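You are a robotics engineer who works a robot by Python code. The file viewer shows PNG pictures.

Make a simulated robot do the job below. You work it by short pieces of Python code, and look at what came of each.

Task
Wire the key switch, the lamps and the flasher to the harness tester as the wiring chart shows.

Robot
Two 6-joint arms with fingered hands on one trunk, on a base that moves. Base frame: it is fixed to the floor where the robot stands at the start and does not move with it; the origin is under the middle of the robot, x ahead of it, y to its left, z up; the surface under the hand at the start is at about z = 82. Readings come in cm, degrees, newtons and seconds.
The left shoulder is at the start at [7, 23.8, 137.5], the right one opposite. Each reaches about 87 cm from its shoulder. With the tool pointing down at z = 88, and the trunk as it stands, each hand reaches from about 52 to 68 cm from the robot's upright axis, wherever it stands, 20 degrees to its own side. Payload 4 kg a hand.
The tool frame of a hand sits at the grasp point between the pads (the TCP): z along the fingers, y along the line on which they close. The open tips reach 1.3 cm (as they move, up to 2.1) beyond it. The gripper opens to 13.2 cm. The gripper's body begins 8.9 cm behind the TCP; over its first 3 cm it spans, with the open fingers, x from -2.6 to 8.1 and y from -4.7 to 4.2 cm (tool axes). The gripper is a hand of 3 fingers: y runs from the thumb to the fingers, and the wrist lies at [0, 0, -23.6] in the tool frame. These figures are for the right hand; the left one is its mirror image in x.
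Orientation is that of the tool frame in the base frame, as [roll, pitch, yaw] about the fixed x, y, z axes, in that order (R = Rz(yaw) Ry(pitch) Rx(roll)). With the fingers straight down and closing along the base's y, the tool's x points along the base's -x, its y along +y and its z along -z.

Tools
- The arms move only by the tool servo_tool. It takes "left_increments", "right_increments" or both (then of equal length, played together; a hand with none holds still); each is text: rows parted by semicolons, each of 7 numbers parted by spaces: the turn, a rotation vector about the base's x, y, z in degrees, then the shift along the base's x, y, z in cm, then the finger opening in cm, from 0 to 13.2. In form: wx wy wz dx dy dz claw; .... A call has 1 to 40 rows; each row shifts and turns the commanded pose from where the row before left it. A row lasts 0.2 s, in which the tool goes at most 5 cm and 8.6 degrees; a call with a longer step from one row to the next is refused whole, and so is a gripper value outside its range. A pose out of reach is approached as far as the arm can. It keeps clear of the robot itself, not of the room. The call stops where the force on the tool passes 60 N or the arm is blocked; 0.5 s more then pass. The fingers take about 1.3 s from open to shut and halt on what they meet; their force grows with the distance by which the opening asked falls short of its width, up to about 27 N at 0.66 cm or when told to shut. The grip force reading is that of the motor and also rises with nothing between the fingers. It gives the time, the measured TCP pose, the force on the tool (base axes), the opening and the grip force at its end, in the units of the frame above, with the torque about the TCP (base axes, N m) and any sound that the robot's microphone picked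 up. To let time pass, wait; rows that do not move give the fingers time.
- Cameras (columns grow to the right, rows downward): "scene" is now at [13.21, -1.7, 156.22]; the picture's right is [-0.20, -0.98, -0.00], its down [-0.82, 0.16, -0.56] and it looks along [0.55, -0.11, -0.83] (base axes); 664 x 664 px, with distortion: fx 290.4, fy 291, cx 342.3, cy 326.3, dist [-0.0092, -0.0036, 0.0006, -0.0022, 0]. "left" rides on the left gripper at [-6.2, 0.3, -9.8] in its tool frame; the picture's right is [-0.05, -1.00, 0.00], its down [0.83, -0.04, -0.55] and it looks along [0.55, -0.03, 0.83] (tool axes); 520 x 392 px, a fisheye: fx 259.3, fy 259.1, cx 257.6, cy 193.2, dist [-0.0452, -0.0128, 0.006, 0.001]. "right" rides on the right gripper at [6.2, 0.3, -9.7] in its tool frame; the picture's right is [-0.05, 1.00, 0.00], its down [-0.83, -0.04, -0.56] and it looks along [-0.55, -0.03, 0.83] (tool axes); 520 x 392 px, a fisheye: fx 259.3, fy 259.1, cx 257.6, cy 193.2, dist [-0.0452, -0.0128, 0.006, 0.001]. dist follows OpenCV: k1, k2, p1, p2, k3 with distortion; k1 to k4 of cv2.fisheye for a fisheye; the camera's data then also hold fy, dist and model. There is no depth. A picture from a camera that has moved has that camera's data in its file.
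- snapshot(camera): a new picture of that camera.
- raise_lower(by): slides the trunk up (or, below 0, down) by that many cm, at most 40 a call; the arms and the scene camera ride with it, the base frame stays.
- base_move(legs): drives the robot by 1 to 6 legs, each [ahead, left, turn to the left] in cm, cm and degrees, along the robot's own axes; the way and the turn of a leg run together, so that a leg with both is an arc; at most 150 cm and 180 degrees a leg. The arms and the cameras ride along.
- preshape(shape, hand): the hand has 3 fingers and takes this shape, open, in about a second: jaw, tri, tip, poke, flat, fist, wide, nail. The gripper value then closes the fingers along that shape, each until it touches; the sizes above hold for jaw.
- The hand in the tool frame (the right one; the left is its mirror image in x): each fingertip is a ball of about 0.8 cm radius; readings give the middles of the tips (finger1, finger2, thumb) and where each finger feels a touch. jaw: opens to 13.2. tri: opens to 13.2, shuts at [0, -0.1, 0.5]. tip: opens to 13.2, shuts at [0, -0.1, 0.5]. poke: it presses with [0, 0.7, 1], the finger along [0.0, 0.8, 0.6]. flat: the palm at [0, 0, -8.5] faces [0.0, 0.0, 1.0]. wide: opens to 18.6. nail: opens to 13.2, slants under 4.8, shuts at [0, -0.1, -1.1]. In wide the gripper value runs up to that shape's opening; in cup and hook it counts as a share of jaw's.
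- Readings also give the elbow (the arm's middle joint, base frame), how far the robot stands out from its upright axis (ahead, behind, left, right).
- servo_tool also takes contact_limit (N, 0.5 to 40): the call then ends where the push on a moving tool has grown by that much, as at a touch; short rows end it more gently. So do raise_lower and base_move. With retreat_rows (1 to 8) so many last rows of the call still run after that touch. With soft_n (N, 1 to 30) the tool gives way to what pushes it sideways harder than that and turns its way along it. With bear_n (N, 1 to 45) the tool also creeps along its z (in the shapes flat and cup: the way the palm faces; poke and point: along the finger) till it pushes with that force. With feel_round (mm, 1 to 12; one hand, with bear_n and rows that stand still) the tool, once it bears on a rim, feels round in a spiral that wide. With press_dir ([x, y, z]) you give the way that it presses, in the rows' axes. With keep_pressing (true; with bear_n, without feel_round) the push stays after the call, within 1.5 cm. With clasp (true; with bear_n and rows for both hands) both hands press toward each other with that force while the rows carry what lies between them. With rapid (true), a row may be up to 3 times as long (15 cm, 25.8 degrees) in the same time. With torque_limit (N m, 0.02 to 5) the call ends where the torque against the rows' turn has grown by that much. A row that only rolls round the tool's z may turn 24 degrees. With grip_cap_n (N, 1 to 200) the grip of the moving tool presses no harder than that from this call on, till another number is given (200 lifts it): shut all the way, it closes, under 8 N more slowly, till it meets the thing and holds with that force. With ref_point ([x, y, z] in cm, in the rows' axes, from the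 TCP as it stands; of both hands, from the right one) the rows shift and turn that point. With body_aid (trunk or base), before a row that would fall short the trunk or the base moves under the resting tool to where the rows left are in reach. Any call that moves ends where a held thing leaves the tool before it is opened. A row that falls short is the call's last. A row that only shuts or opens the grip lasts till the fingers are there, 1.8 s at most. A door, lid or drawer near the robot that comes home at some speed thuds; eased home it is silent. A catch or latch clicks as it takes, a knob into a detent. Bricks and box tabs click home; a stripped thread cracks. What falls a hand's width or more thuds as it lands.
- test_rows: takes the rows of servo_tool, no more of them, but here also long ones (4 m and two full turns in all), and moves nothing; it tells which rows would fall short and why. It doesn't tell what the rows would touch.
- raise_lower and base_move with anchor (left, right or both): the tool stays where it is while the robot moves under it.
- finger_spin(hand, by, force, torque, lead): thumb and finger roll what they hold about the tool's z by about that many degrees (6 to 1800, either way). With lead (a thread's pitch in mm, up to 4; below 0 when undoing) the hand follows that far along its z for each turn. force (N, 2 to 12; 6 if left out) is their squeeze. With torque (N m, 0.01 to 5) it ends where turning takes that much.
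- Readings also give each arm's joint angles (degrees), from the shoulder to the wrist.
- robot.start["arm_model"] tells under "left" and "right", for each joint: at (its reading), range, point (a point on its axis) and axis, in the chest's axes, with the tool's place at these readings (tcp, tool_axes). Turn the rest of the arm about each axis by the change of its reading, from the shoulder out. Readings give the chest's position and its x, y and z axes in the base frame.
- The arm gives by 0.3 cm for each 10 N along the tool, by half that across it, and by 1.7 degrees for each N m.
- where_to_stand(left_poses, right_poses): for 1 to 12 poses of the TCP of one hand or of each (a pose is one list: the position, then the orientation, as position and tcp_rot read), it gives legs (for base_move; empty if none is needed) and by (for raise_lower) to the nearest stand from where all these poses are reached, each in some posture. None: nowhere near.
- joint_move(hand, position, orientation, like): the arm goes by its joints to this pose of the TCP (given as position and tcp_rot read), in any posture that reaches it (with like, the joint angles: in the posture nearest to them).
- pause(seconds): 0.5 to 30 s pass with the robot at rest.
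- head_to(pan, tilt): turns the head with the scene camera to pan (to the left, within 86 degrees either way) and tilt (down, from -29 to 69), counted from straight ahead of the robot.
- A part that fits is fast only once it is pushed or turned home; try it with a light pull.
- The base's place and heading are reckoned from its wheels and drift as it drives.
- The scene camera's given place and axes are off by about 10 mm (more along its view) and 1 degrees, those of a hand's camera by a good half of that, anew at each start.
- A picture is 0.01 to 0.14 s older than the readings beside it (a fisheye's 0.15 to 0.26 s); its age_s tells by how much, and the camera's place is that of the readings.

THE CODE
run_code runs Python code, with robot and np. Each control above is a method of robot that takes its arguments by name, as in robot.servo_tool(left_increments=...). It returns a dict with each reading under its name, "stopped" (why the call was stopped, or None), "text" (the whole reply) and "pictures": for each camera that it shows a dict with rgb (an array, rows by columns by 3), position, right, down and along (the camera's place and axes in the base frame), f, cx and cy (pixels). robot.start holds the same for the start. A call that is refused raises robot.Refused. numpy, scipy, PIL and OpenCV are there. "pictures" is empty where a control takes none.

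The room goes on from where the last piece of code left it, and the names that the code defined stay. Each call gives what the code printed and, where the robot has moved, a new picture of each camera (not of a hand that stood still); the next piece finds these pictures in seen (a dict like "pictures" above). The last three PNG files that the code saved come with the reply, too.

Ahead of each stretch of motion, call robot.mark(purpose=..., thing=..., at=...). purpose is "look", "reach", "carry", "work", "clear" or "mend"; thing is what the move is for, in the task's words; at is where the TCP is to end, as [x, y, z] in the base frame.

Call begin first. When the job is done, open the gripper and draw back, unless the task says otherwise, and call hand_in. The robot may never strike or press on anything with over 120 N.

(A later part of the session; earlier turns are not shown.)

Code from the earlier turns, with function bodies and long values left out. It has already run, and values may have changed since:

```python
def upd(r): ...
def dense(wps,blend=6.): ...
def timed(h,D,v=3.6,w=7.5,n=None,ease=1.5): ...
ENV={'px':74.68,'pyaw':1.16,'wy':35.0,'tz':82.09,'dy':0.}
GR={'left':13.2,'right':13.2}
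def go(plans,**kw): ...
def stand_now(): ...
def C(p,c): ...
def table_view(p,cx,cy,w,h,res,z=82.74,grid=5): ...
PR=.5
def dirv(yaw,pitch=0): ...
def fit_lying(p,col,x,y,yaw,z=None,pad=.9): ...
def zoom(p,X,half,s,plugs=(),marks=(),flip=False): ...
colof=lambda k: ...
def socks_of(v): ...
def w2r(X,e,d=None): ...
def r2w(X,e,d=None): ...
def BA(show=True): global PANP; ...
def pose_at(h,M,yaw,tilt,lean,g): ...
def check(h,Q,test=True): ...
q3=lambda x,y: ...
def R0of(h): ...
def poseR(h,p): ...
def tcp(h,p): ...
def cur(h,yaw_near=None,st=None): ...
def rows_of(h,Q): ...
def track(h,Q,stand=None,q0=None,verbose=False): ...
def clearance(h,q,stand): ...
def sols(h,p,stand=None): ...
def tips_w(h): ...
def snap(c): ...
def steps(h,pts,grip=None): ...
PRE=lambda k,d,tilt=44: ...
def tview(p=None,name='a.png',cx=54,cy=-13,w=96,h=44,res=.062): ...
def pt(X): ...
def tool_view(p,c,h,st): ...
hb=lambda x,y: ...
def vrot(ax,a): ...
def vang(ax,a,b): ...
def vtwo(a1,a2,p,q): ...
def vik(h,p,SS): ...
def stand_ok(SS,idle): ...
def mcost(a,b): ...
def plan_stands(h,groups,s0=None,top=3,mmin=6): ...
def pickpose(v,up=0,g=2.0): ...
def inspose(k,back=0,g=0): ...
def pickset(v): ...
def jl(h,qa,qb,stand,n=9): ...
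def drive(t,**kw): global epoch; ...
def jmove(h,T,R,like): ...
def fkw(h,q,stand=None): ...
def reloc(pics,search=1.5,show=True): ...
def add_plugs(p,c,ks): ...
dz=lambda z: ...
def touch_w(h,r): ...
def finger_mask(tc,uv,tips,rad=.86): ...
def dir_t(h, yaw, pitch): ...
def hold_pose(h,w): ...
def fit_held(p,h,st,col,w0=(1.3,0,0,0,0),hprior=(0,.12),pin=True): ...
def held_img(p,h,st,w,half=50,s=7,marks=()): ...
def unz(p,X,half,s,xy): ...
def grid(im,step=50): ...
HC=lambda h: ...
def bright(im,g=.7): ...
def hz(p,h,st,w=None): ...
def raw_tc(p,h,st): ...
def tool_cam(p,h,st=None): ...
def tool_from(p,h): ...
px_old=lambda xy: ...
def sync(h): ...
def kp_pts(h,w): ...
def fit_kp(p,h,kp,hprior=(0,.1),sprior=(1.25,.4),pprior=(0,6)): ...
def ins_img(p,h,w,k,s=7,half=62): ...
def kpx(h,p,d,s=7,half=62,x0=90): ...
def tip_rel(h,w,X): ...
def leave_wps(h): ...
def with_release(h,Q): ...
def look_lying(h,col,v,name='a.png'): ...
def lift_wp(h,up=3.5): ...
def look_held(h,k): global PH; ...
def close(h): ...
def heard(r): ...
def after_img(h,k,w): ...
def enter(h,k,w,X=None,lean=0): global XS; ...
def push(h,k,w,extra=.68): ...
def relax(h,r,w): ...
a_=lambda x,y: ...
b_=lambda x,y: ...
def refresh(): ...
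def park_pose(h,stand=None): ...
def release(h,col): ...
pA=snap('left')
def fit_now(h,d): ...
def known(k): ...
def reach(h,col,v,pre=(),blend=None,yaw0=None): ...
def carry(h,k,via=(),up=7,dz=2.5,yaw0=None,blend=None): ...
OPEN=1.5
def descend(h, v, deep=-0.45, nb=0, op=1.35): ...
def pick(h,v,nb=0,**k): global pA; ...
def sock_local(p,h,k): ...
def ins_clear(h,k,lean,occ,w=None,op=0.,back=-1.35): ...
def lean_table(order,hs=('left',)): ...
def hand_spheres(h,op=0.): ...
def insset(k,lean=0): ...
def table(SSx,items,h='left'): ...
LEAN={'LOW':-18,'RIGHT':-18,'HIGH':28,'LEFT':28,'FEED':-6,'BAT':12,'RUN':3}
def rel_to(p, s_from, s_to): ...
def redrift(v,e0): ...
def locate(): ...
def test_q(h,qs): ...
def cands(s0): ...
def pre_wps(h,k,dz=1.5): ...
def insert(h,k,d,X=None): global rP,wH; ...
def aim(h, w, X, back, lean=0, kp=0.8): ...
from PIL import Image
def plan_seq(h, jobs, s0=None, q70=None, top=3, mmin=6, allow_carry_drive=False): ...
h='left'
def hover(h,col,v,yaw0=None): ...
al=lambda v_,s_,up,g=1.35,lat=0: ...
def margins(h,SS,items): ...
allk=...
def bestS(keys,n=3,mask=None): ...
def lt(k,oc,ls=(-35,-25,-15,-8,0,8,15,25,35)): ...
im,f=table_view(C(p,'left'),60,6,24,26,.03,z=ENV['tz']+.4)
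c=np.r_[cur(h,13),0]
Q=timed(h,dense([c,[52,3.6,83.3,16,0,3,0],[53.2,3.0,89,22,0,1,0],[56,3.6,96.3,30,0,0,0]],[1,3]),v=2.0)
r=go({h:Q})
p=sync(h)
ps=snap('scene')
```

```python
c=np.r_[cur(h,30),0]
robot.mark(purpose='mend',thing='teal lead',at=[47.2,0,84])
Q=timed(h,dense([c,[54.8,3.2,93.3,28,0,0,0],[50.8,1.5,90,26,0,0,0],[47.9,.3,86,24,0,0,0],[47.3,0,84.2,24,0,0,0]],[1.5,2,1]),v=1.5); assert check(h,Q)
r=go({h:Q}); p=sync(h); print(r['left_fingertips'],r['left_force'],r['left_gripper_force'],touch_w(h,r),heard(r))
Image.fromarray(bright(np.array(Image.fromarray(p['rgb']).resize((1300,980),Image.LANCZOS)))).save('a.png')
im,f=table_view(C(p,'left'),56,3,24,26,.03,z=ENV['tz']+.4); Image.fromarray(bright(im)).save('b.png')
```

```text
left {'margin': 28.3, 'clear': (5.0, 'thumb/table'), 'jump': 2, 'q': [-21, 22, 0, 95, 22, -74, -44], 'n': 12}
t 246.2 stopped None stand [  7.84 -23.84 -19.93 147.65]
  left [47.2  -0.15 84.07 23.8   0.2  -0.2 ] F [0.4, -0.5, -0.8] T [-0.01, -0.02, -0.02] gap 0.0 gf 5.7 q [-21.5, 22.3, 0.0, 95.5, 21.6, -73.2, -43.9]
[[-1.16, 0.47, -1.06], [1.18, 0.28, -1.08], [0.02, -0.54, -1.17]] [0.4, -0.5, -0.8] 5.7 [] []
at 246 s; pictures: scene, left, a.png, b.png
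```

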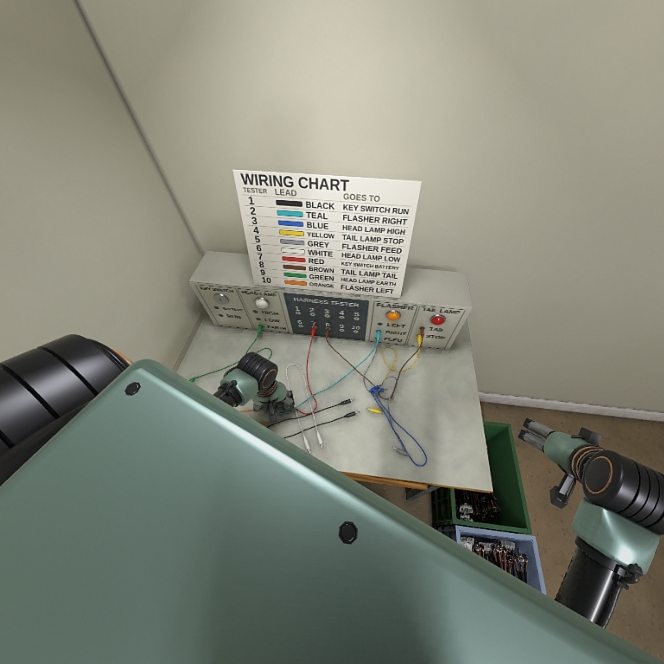

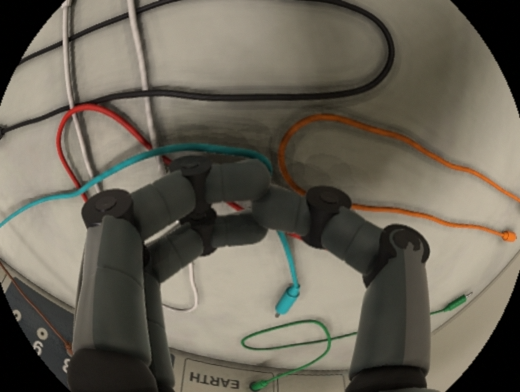

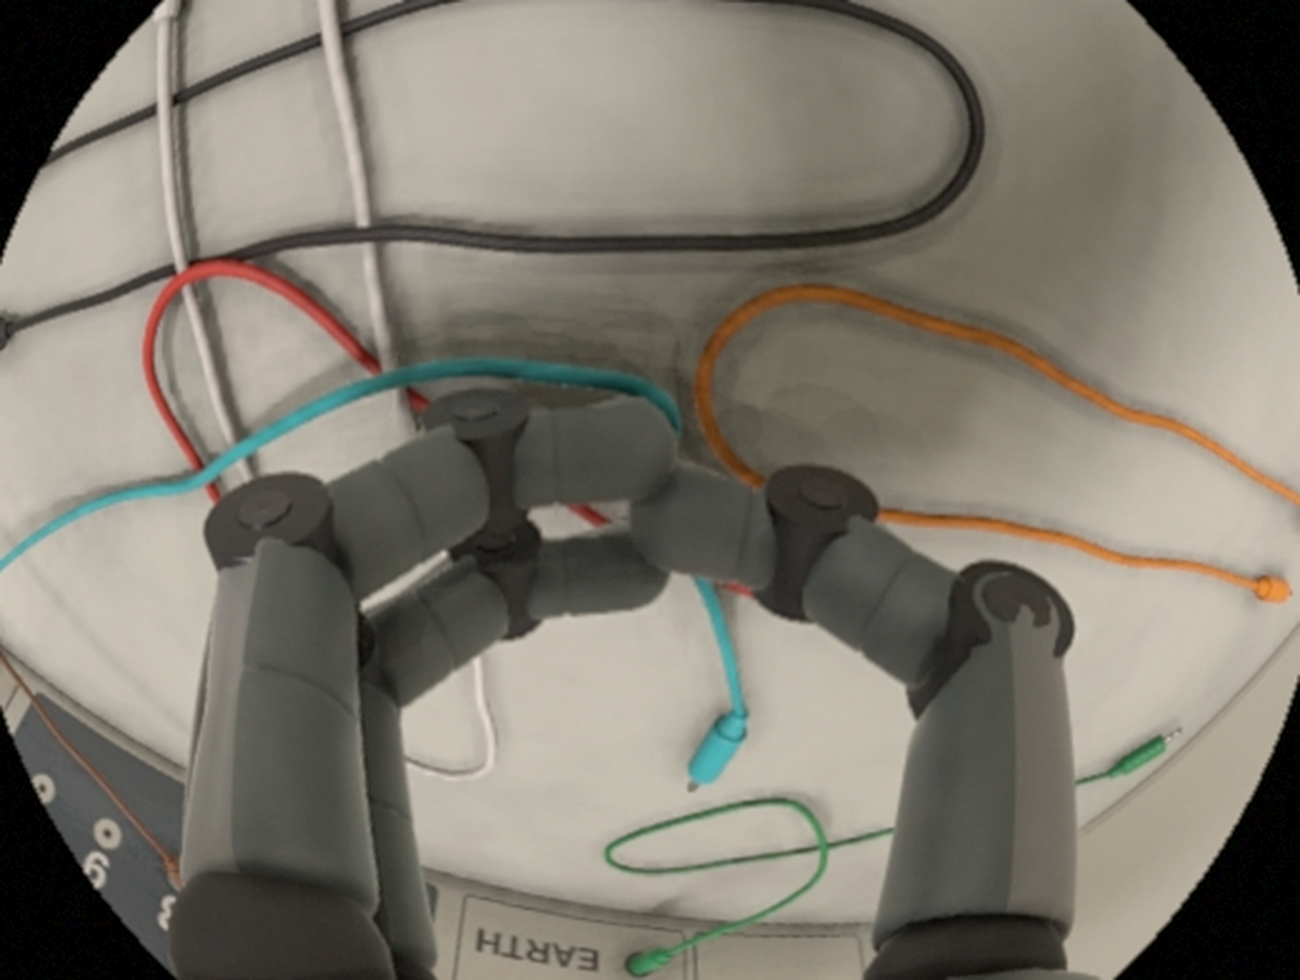

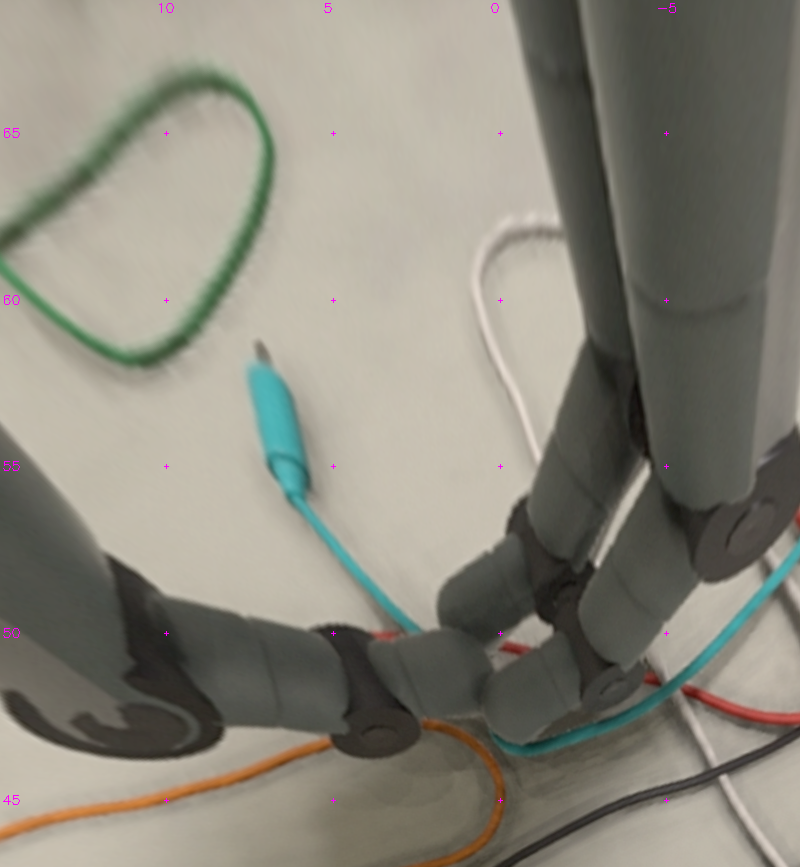

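```python
v0,q=fit_lying(C(p,h),'teal',56.2,6.6,14); print(v0,q)
robot.mark(purpose='reach',thing='teal lead',at=tcp(h,pickpose(v0)).tolist())
c=np.r_[cur(h,24),OPEN]
r=upd(robot.servo_tool(left_increments='0 0 0 0 0 0 %.2f'%OPEN)); GR[h]=OPEN
g=pickpose(v0,2.6,OPEN)
Q=timed(h,dense([c,c+[.5,.3,2.2,0,1,0,0],g+[-.5,-.4,1.2,0,0,0,0],g],[1.2,1.5]),v=2.6); assert check(h,Q)
go({h:Q}); v=look_lying(h,'teal',v0)
```

```text
[56.06  6.54 15.85] 0.919381061623588
left {'margin': 33.7, 'clear': (5.6, 'thumb/table'), 'jump': 3, 'q': [-17, 31, 0, 88, 25, -64, -53], 'n': 7}
t 249.5 stopped None stand [  7.89 -23.81 -19.93 147.65]
  left [55.    6.14 84.95 15.48  9.3  -0.1 ] F [0.1, 0.1, -0.7] T [-0.03, 0.03, 0.02] gap 1.42 gf 0.0 q [-17.8, 31.3, 0.0, 88.7, 25.6, -63.5, -52.9]
plug [56.1   6.92 13.01] q 0.92 moved [ 0.03  0.38 -2.84]
at 250 s; pictures: scene, left, a.png
```

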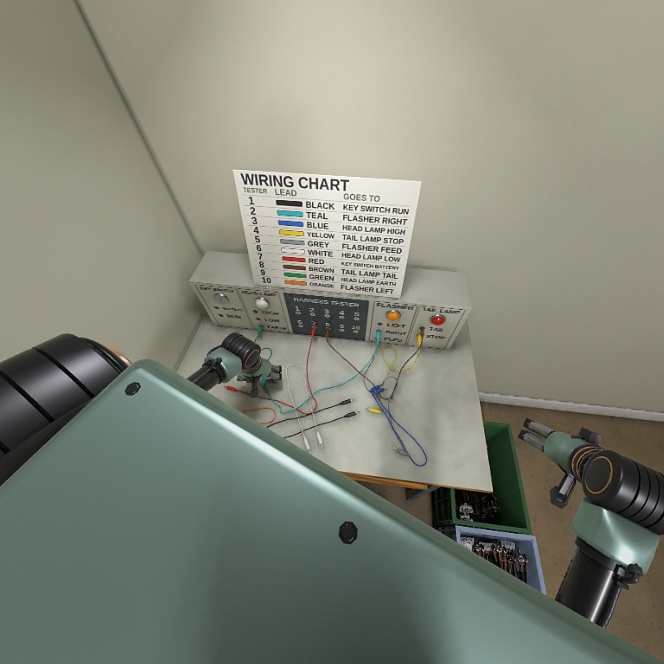

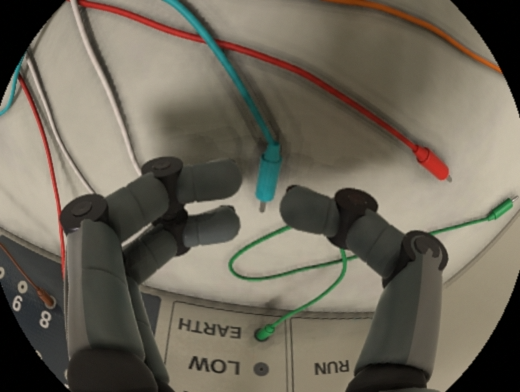

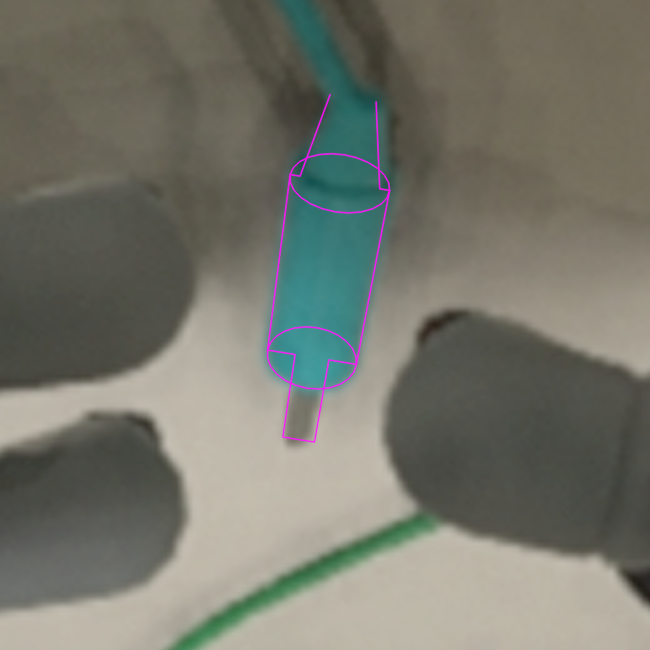

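```python
v[2]-=1.2
pick(h,v)
LEAN['2']=0
carry('left','2',via=[],up=8,dz=1,blend=[4,4],yaw0=13)
```

```text
t 251.3 stopped None stand [  7.66 -23.79 -19.94 147.73]
  left [54.92  6.55 82.2  11.75  9.7  -0.3 ] F [0.9, -1.3, 6.2] T [-0.07, 0.12, 0.03] gap 1.41 gf 0.1 q [-15.6, 28.9, 0.0, 81.6, 25.4, -58.3, -60.4]
  off [ 0.07 -0.16 -0.26 -0.06  0.28 -0.2 ] tips z [82.81 83.04 82.97] touch [[53.61, 5.11, 82.0], None, None]
  closed [[-1.19, 1.04, -1.18], [1.2, 0.92, -1.12], [-0.05, -1.21, -1.24]] F [0.4, -1.2, 6.6] gf 7.9 [[53.56, 5.01, 82.15], [55.85, 6.41, 82.66], [54.8, 7.07, 82.78]]
left {'margin': 27.8, 'clear': (3.7, 'palm-/panel'), 'jump': 7, 'q': [11, 19, 0, 82, 16, -85, -75], 'n': 11}
t 254.9 stopped None stand [  7.88 -23.78 -19.93 147.72]
  left [68.14 -5.93 94.61 -2.27  8.9   0.2 ] F [-0.5, 0.2, -0.3] T [0.0, 0.01, 0.0] gap 0.36 gf 11.2 q [10.0, 19.1, 0.0, 83.4, 16.3, -85.2, -74.5]
[[-1.11, 0.96, -1.21], [1.21, 0.93, -1.02], [0.01, -1.14, -1.25]] [[-1.09, 0.18, -0.94], [0.96, 0.44, -0.76], [0.29, -0.47, -0.89]] []
at 255 s; pictures: scene, left, a.png
```

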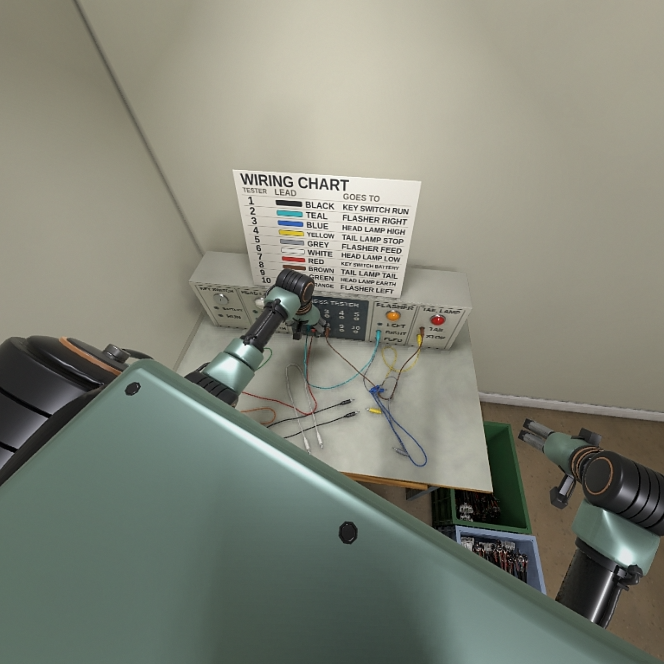

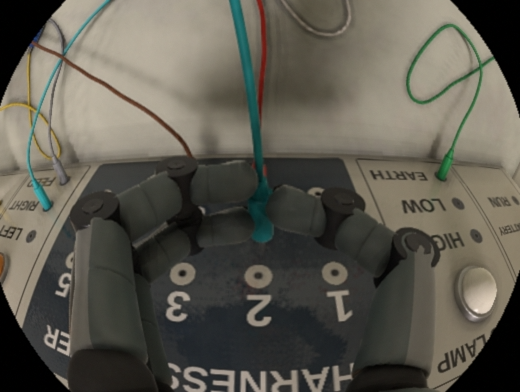

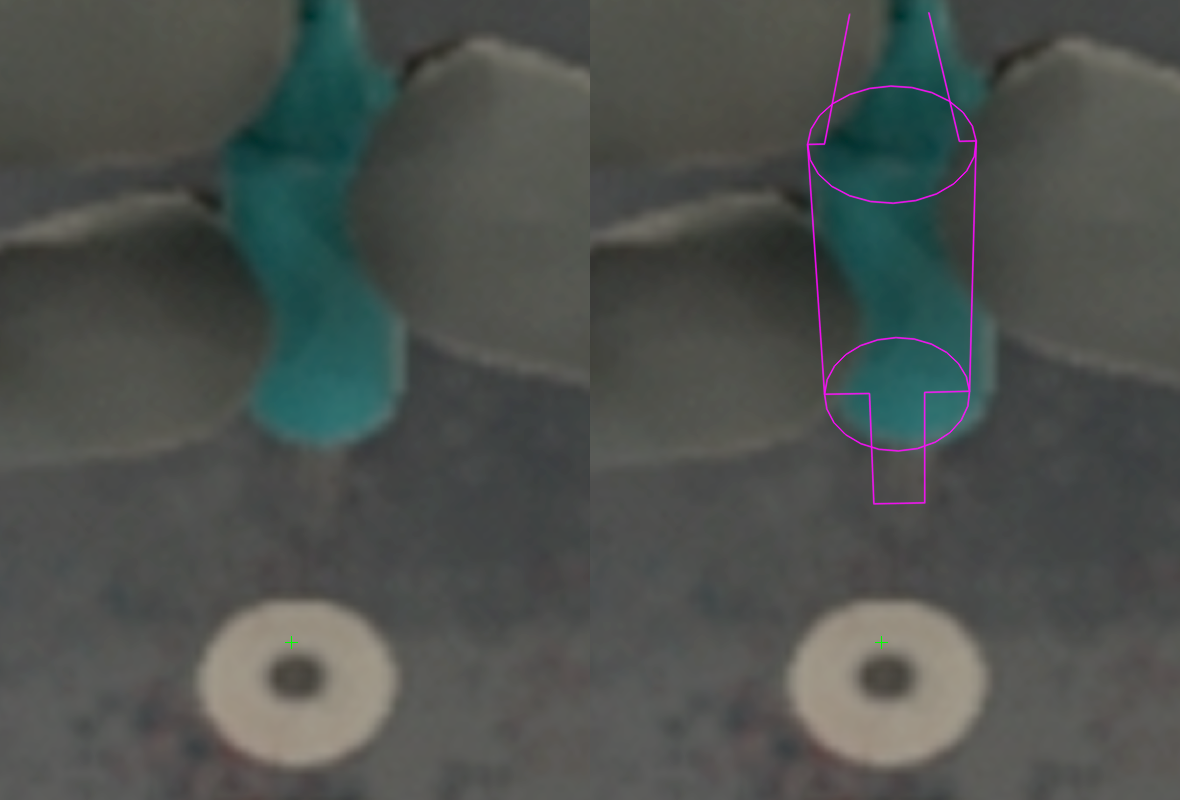

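```python
def stack_view(h,k,n=6,lo=None,hi=None):
    ps=[snap(h) for _ in range(n)]; p=dict(ps[0]); p['rgb']=np.mean([q['rgb'].astype(np.float32) for q in ps],0).astype(np.float32)
    tc=tool_cam(p,h); im=zoom(tc,hold_pose(h,[3,0,0,0,0])[0],62,7)[:800,140:730]
    reg=im[440:560,230:400]; m=reg.mean((0,1)); sd=reg.std((0,1)).mean()
    en=np.clip(128+(im-m)*45/sd,0,255)
    Image.fromarray(np.hstack([bright(np.clip(im,0,255).astype(np.uint8)),en.astype(np.uint8)])).save('a.png')
stack_view(h,'2')
```

```text
at 255 s; pictures: a.png
```

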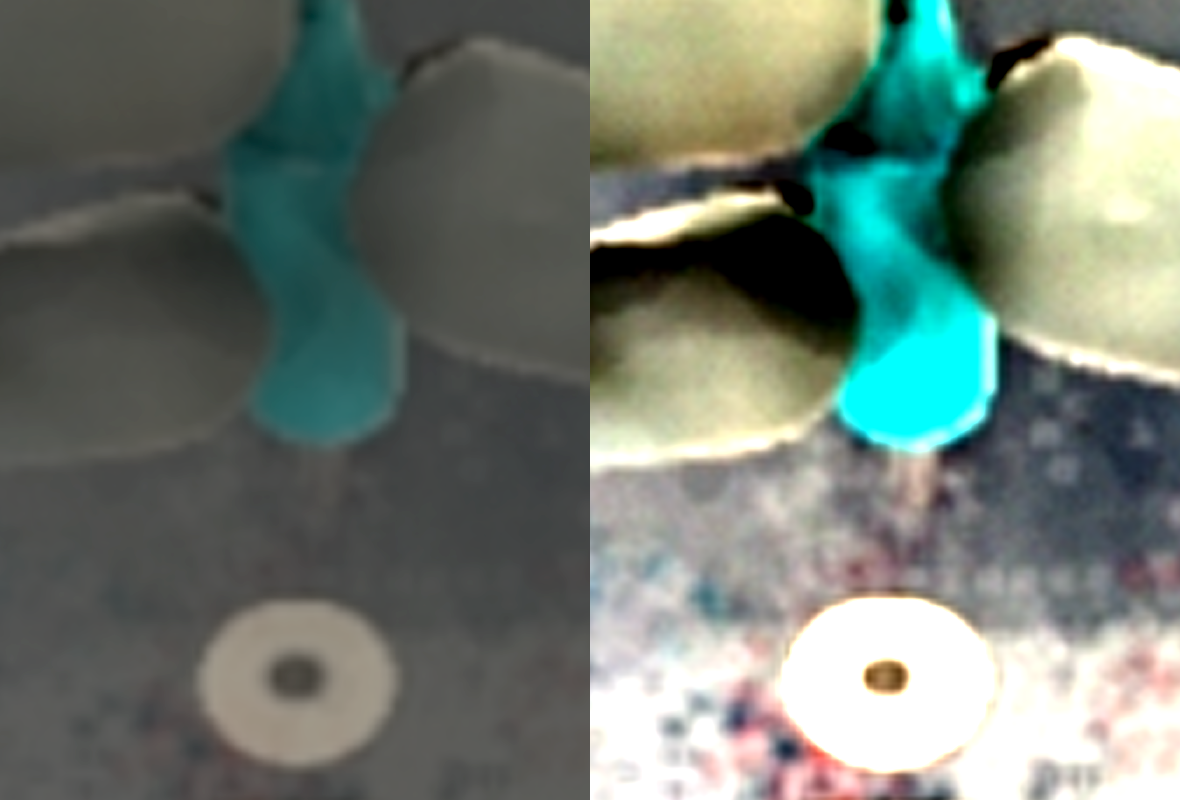

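```python
insert('left','2',{'tip':(328,511),'front':(324,446),'neck':(306,162)})
```

```text
hold [ 1.01 -0.07  0.15  5.56  0.67] res [ 0.2  -0.58 -0.3   0.88  0.24 -0.35 -0.15 -0.4   0.11  0.56]
panel shift [0.37 0.05 0.16] ['1', '2', '3', 'HIGH', 'LOW', 'LEFT'] rms 0.6
tip rel [-2.29  0.26 -0.27]
t 257.0 stopped None stand [  7.86 -23.79 -19.93 147.72]
  left [70.96 -6.05 94.73 -4.17  9.2   0.2 ] F [-1.8, -0.4, 0.1] T [0.01, -0.01, -0.02] gap 0.33 gf 11.4 q [15.0, 18.8, 0.0, 77.0, 16.0, -83.7, -78.4]
entered [ 0.4  -0.1  -0.03] []
t 258.8 stopped None stand [  7.62 -23.85 -19.93 147.65]
  left [72.11 -5.91 94.62 -4.25  8.8   0.3 ] F [-11.2, 0.7, 0.2] T [-0.02, -0.04, 0.07] gap 0.18 gf 24.9 q [17.9, 18.6, 0.0, 72.7, 15.8, -82.9, -79.6]
pushed [ 1.53  0.05 -0.12] ['heard: snap'] [[-1.24, 0.73, -1.2], [1.21, 0.93, -1.02], [0.01, -1.14, -1.25]]
t 259.5 stopped None stand [  8.01 -23.9  -19.94 147.56]
  left [72.1  -5.93 94.63 -4.05  9.1   0.3 ] F [-3.5, 1.0, -0.9] T [0.0, 0.01, 0.03] gap 0.14 gf 25.0 q [17.1, 18.7, 0.0, 74.1, 15.9, -83.0, -79.2]
relaxed [ 1.35 -0.04 -0.14] []
SEATED
at 260 s; pictures: scene, left, a.png
```

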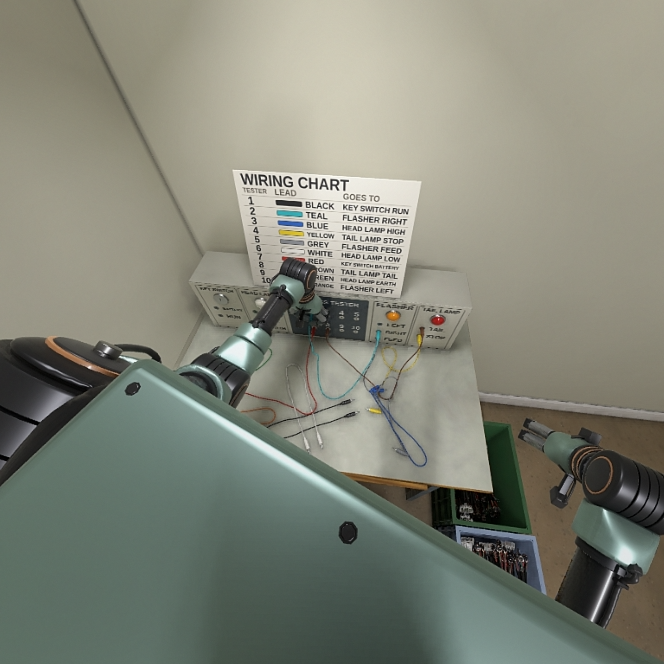

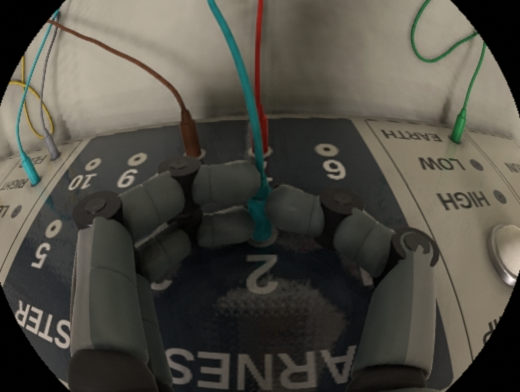

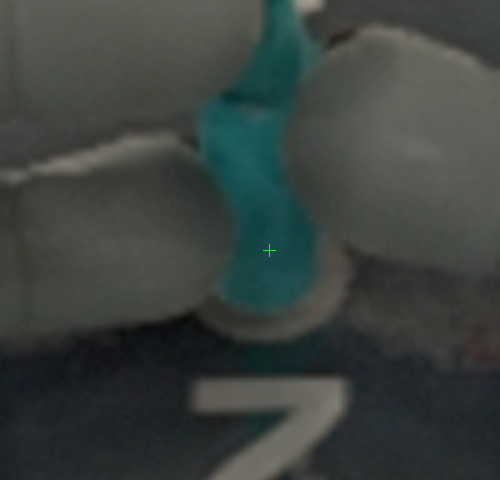

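```python
release(h,'teal')
im,f=table_view(C(pA,'left'),52,27,16,16,.025,z=ENV['tz']+.5); Image.fromarray(bright(im)).save('a.png')
vg,q=fit_lying(C(pA,'left'),'green',*known('greenA')); print(vg,q,known('greenA'))
S0=np.array([stand_now()]); print({k:int(x[0]) for k,x in margins(h,S0,allk).items()})
g=pickpose(vg,2.6,OPEN); s=np.r_[cur(h,0),GR[h]]
Q=timed(h,dense([s]+leave_wps(h)+[[57,12,95,80,9.5,0,OPEN],g+[0,-.7,4,-5,0,0,0],g,pickpose(vg,0,OPEN)],[1.5,4,8,3,1]),v=3.6); print(track(h,Q))
```

```text
released [[-1.23, 1.71, -1.16], [1.18, 1.78, -1.1], [-0.04, -1.77, -1.21]] []
[ 51.5   29.35 133.79] 0.9692194439034532 [ 52.01  30.57 147.52]
{'whiteA': 16, 'whiteB': 22, '6': 25, 'LOW': 11, 'greenA': 9, '9': 16, 'orangeA': 6, 'orangeB': -2, '10': 9, 'LEFT': -99, 'blackA': 12, 'blackB': 2, '1': 27, '2': 24, '3': 23, '4': 22, '5': 12, 'redB': 38, 'BAT': 20, 'RUN': 3, 'HIGH': 30, 'yellowA': -99}
{'margin': 22.3, 'clear': (0.2, 'palm-/panel'), 'jump': 12, 'q': [-5, 44, 0, 46, 47, -61, 33], 'n': 23}
at 261 s; pictures: scene, left, a.png
```

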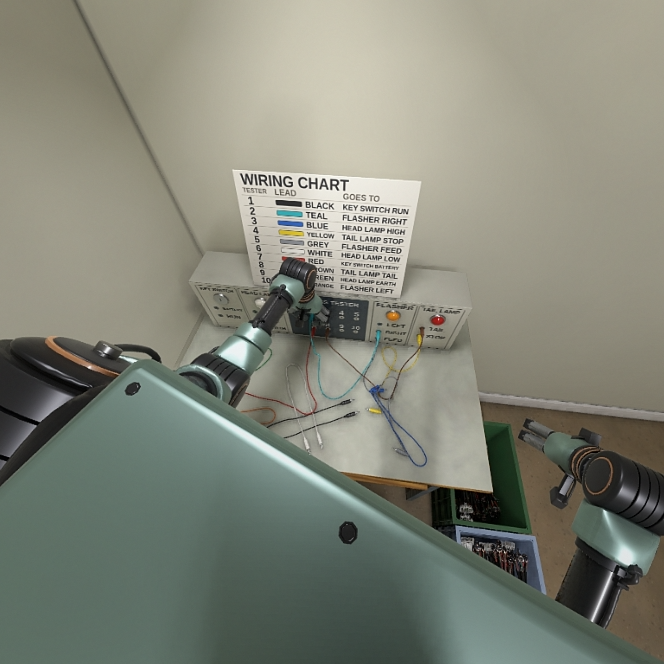

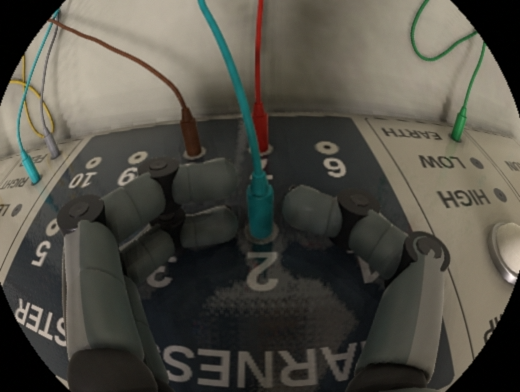

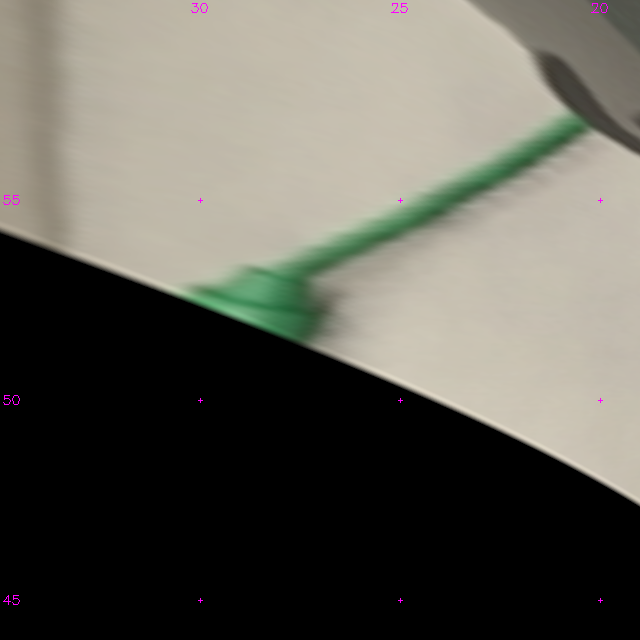

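```python
v=reach(h,'green',np.array([51.3,29.6,143.]),pre=leave_wps(h)+[[57,12,95,80,9.5,0,OPEN]],blend=[1.5,4,8,3],yaw0=0)
```

```text
left {'margin': 22.3, 'clear': (0.2, 'palm-/panel'), 'jump': 11, 'q': [-10, 48, 0, 52, 52, -64, 44], 'n': 24}
t 265.8 stopped None stand [  7.91 -23.8  -19.93 147.66]
  left [ 51.79  29.07  84.98 142.92   9.1    0.1 ] F [0.7, 0.1, 0.2] T [-0.02, -0.01, 0.0] gap 1.7 gf 0.0 q [-10.6, 48.6, 0.0, 52.8, 53.4, -63.4, 44.2]
plug [ 50.84  29.38 144.96] q 0.91 moved [-0.46 -0.22  1.96]
at 266 s; pictures: scene, left, a.png
```

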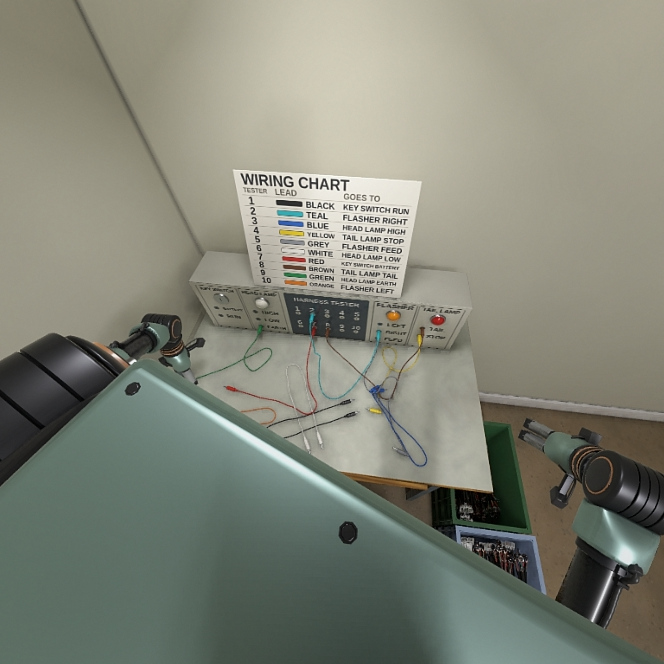

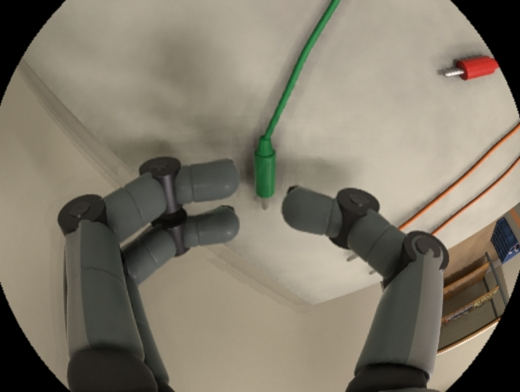

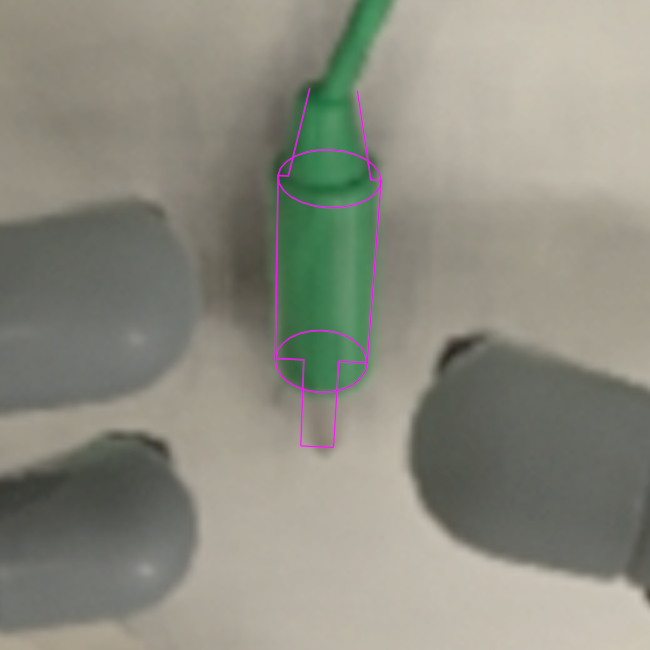

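```python
v[2]+=1.5
pick(h,v)
carry('left','9',via=[[55,10,92.5,75,9.5,0,0],[59,-9,92.5,15,9.5,4,0]],up=6.5,dz=2.5,blend=[4,8,6,4],yaw0=146)
```

```text
t 267.9 stopped None stand [  7.67 -23.94 -19.93 147.59]
  left [ 51.98  29.    82.13 146.42   9.4   -0.49] F [0.1, 1.9, 8.6] T [-0.05, -0.18, 0.03] gap 1.35 gf 0.1 q [-2.0, 43.8, 0.0, 40.5, 48.5, -60.7, 41.3]
  off [ 0.07  0.13 -0.31 -0.06 -0.03 -0.37] tips z [82.75 83.05 82.81] touch [[54.01, 29.09, 81.95], None, [51.79, 27.94, 81.96]]
  closed [[-1.21, 1.07, -1.34], [1.18, 1.02, -1.05], [-0.03, -1.23, -1.17]] F [0.8, 2.2, 7.5] gf 8.0 [[54.08, 29.15, 82.1], [51.64, 29.84, 82.77], [51.95, 28.54, 82.7]]
left {'margin': 11.0, 'clear': (3.7, 'fin/wall'), 'jump': 12, 'q': [22, 1, 0, 58, -12, -75, -71], 'n': 25}
t 274.3 stopped None stand [  7.89 -23.99 -19.93 147.65]
  left [ 68.65 -15.36  87.58  -2.48   8.44  10.29] F [0.0, -0.2, 0.5] T [-0.03, -0.04, 0.0] gap 0.21 gf 11.2 q [20.9, 0.3, 0.0, 58.8, -12.4, -74.8, -70.8]
[[-1.16, 0.88, -1.01], [1.21, 0.86, -1.02], [0.05, -1.08, -1.23]] [[-1.0, 0.31, -0.62], [0.98, 0.42, -0.56], [0.11, -0.46, -0.75]] []
at 274 s; pictures: scene, left, a.png
```

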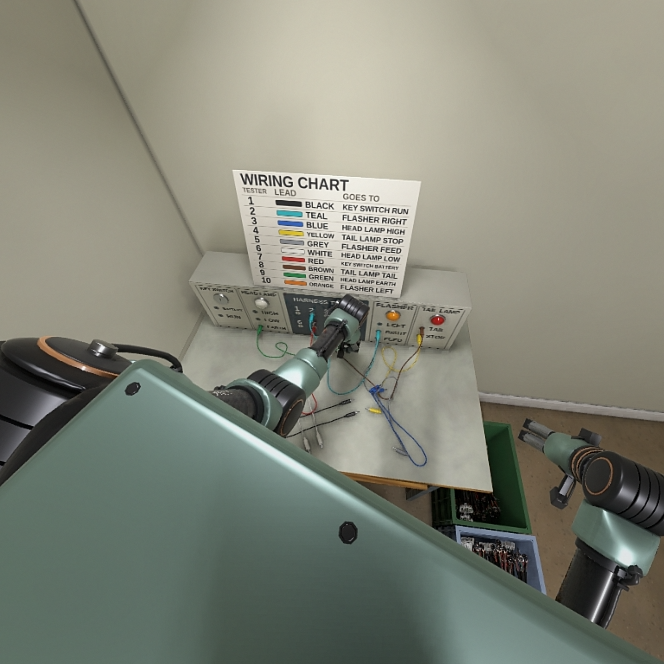

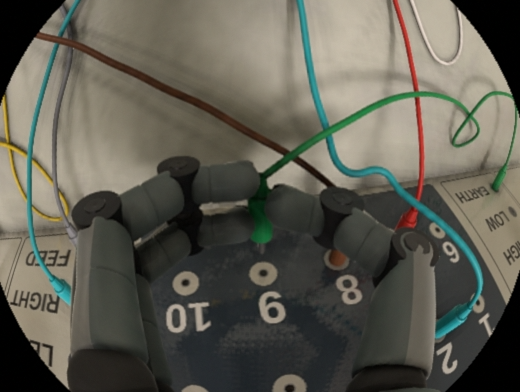

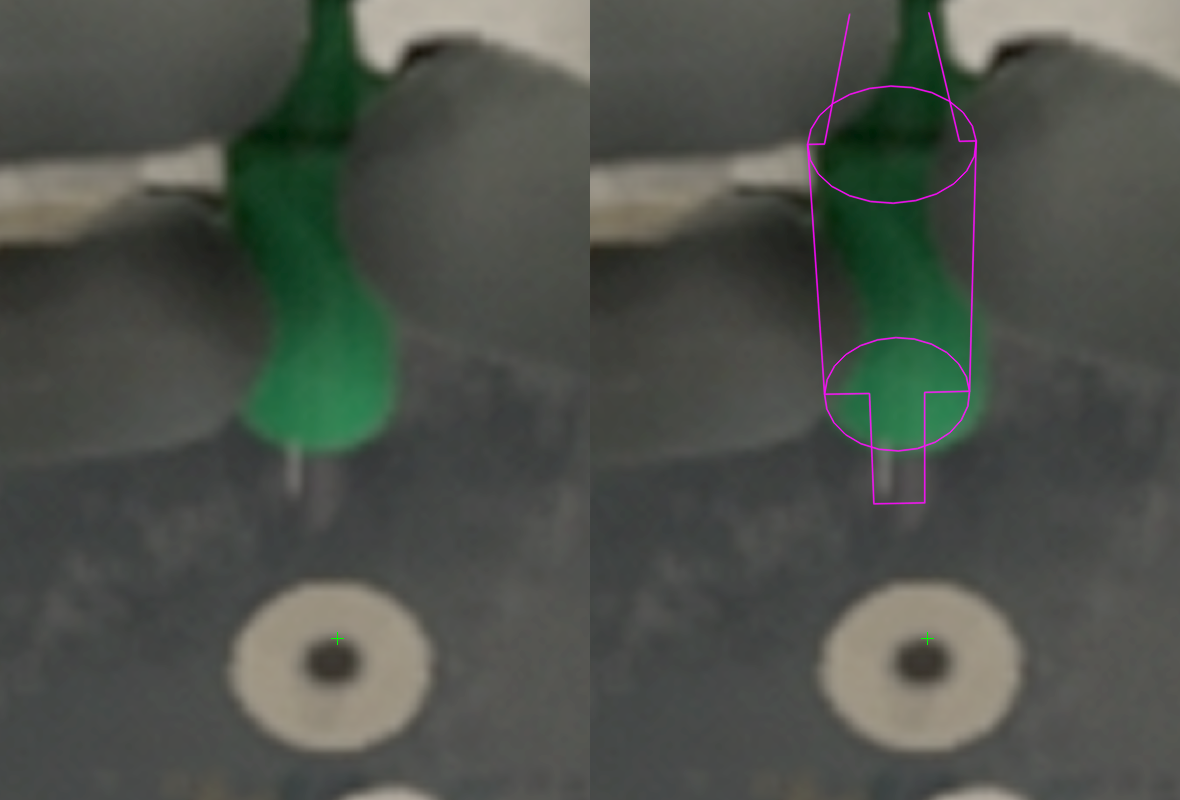

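```python
insert('left','9',{'tip':(315,526),'front':(317,452),'neck':(305,146)})
```

```text
hold [ 0.94 -0.07  0.15  4.14  4.  ] res [ 0.5  -0.45 -0.71  0.63  0.53 -0.21 -0.1  -0.52  0.67  0.41]
panel shift [ 0.22 -0.06  0.12] ['9', '10'] rms 0.4
tip rel [-2.13 -0.09 -0.09]
t 276.5 stopped None stand [  7.84 -23.99 -19.93 147.64]
  left [ 71.37 -15.18  87.83  -2.68   5.79  10.15] F [-4.2, 0.3, -1.3] T [-0.03, 0.01, 0.0] gap 0.18 gf 16.5 q [29.4, 1.7, 0.0, 46.5, -10.1, -73.3, -71.4]
entered [0.56 0.02 0.04] []
t 278.1 stopped None stand [  7.63 -23.97 -19.93 147.61]
  left [ 72.28 -15.19  87.74  -2.68   5.28  10.06] F [-12.1, 0.5, 0.5] T [0.01, -0.06, 0.02] gap 0.06 gf 25.1 q [33.1, 2.1, 0.0, 40.0, -9.8, -71.0, -71.4]
pushed [ 1.48 -0.01  0.01] ['heard: snap'] [[-1.27, 0.82, -1.09], [1.21, 0.86, -1.02], [0.03, -0.98, -1.06]]
t 278.8 stopped None stand [  7.93 -23.91 -19.94 147.61]
  left [ 72.26 -15.19  87.77  -2.6    5.69  10.05] F [-2.2, -0.5, -1.5] T [-0.01, 0.04, 0.02] gap 0.06 gf 25.1 q [31.8, 2.0, 0.0, 42.5, -10.0, -71.7, -71.4]
relaxed [ 1.3  -0.08 -0.09] []
SEATED
at 279 s; pictures: scene, left, a.png
```

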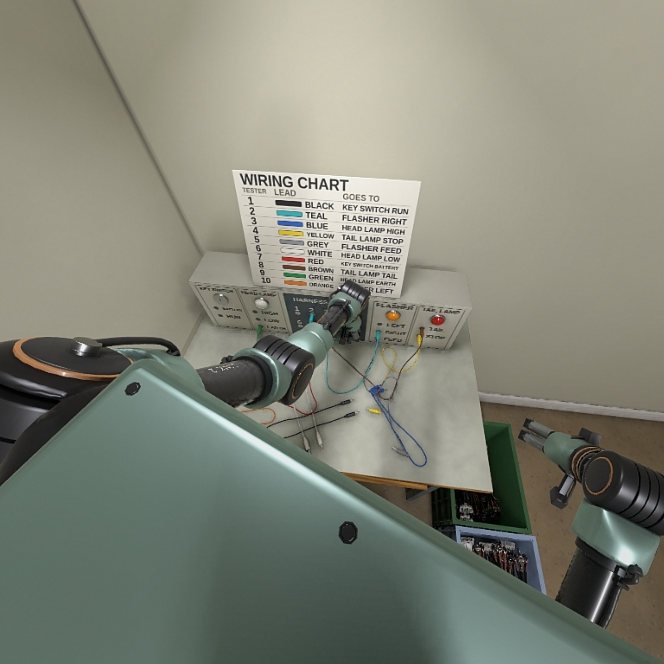

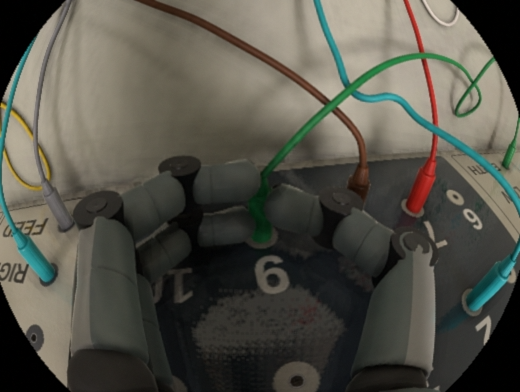

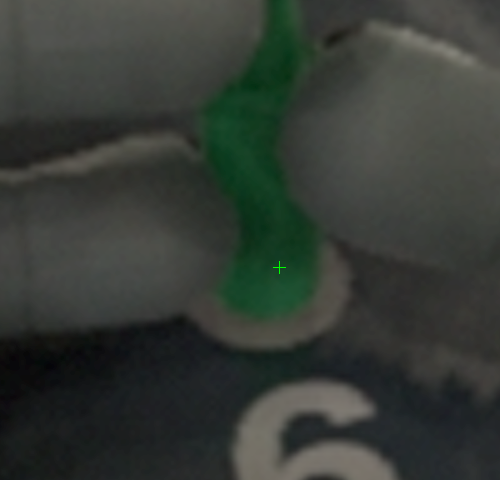

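```python
release(h,'green')
vw=known('whiteA'); vw[2]+=360; print(vw,known('whiteB'))
v=reach(h,'white',vw,pre=leave_wps(h)+[[53,-10,94,100,9.5,0,OPEN]],blend=[1.5,4,8,3],yaw0=0)
vb2,q=fit_lying(C(snap(h),h),'white',*(known('whiteB')+[0,0,360]+np.r_[(v-vw)[:2],0])); d_=vb2[:2]-v[:2]; print(vb2,q,'along',d_@dirv(v[2])[:2],'left',d_@dirv(v[2]+90)[:2])
```

```text
released [[-1.19, 1.75, -1.11], [1.15, 1.73, -1.16], [0.01, -1.85, -1.24]] []
[ 40.76 -14.4  209.36] [  38.9   -11.05 -150.07]
left {'margin': 11.0, 'clear': (-0.4, 'hand/panel'), 'jump': 16, 'q': [-18, 0, 0, 98, 7, -87, 139], 'n': 33}
t 287.0 stopped None stand [  7.79 -23.99 -19.93 147.61]
  left [  41.27  -14.01   85.12 -150.95    9.5    -0.3 ] F [-0.4, -0.4, 0.0] T [0.0, -0.01, 0.0] gap 1.66 gf 0.0 q [-18.5, 0.0, 0.0, 99.0, 6.9, -87.0, 138.2]
plug [ 40.46 -14.37 208.14] q 0.75 moved [-0.3   0.02 -1.23]
[ 40.11 -10.02 232.73] 0.5063842349593068 along -1.7459321915661747 left -4.002288641385115
at 287 s; pictures: scene, left, a.png
```

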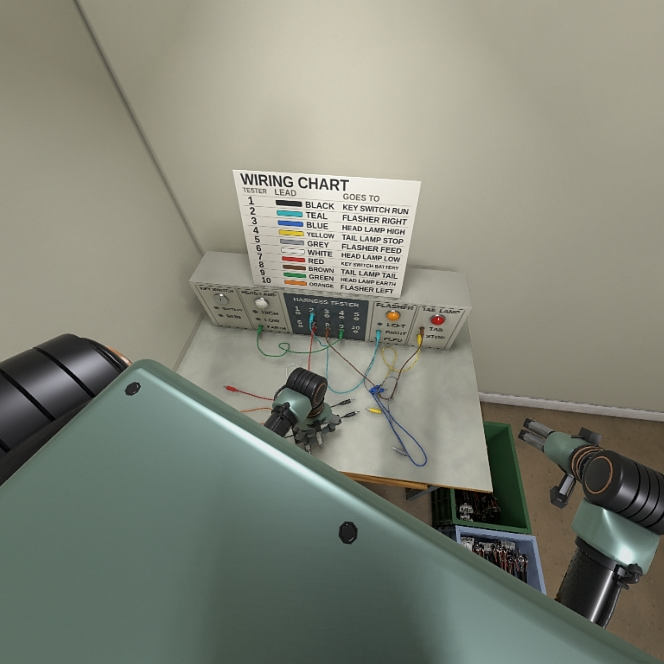

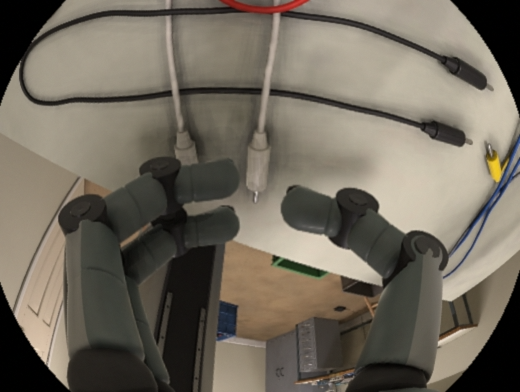

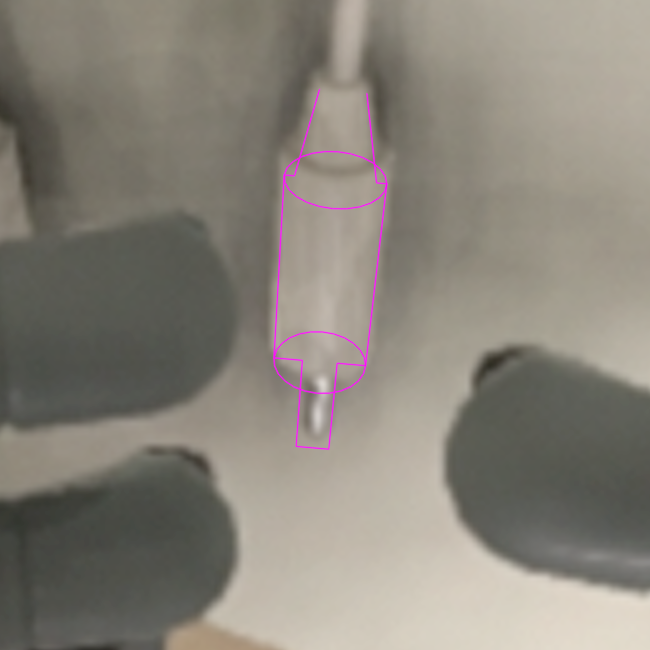

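```python
v[:2]-=.24*dirv(v[2])[:2]
pc=C(snap(h),h); cen=np.r_[v[:2],ENV['tz']+PR]; Image.fromarray(bright(zoom(pc,cen+[0,0,.8],65,5,[(cen,dirv(v[2]))]))).save('b.png')
pick(h,v,nb=-.8)
Image.fromarray(bright(pA['rgb'][110:300,130:400])).resize((1080,760),Image.LANCZOS).save('a.png')
```

```text
t 288.6 stopped None stand [  7.68 -23.96 -19.93 147.68]
  left [  41.85  -13.67   82.29 -151.67    9.41   -2.86] F [0.4, -1.5, 7.5] T [0.21, 0.18, 0.03] gap 1.37 gf 0.0 q [-15.0, -0.3, 0.0, 90.6, 4.9, -83.9, 137.5]
  off [ 0.06 -0.06 -0.15  0.18 -0.05 -0.03] tips z [82.79 83.34 83.03] touch [[42.79, -12.09, 82.05], [39.28, -10.79, 83.08], None]
Traceback (most recent call last):
  File "code136", line 3, in <module>
    pick(h,v,nb=-.8)
    ~~~~^^^^^^^^^^^^
  File "code69", line 12, in pick
    e,r=descend(h,v,nb=nb,**k); z=tips_w(h)[:,2]-ENV['tz']; assert z.max()<1.3 and r[h+'_force'][2]<12,'landing'
                                                                   ^^^^^^^^^^^^^^^^^^^^^^^^^^^^^^^^^^^
AssertionError: landing
at 289 s; pictures: scene, left, b.png
```

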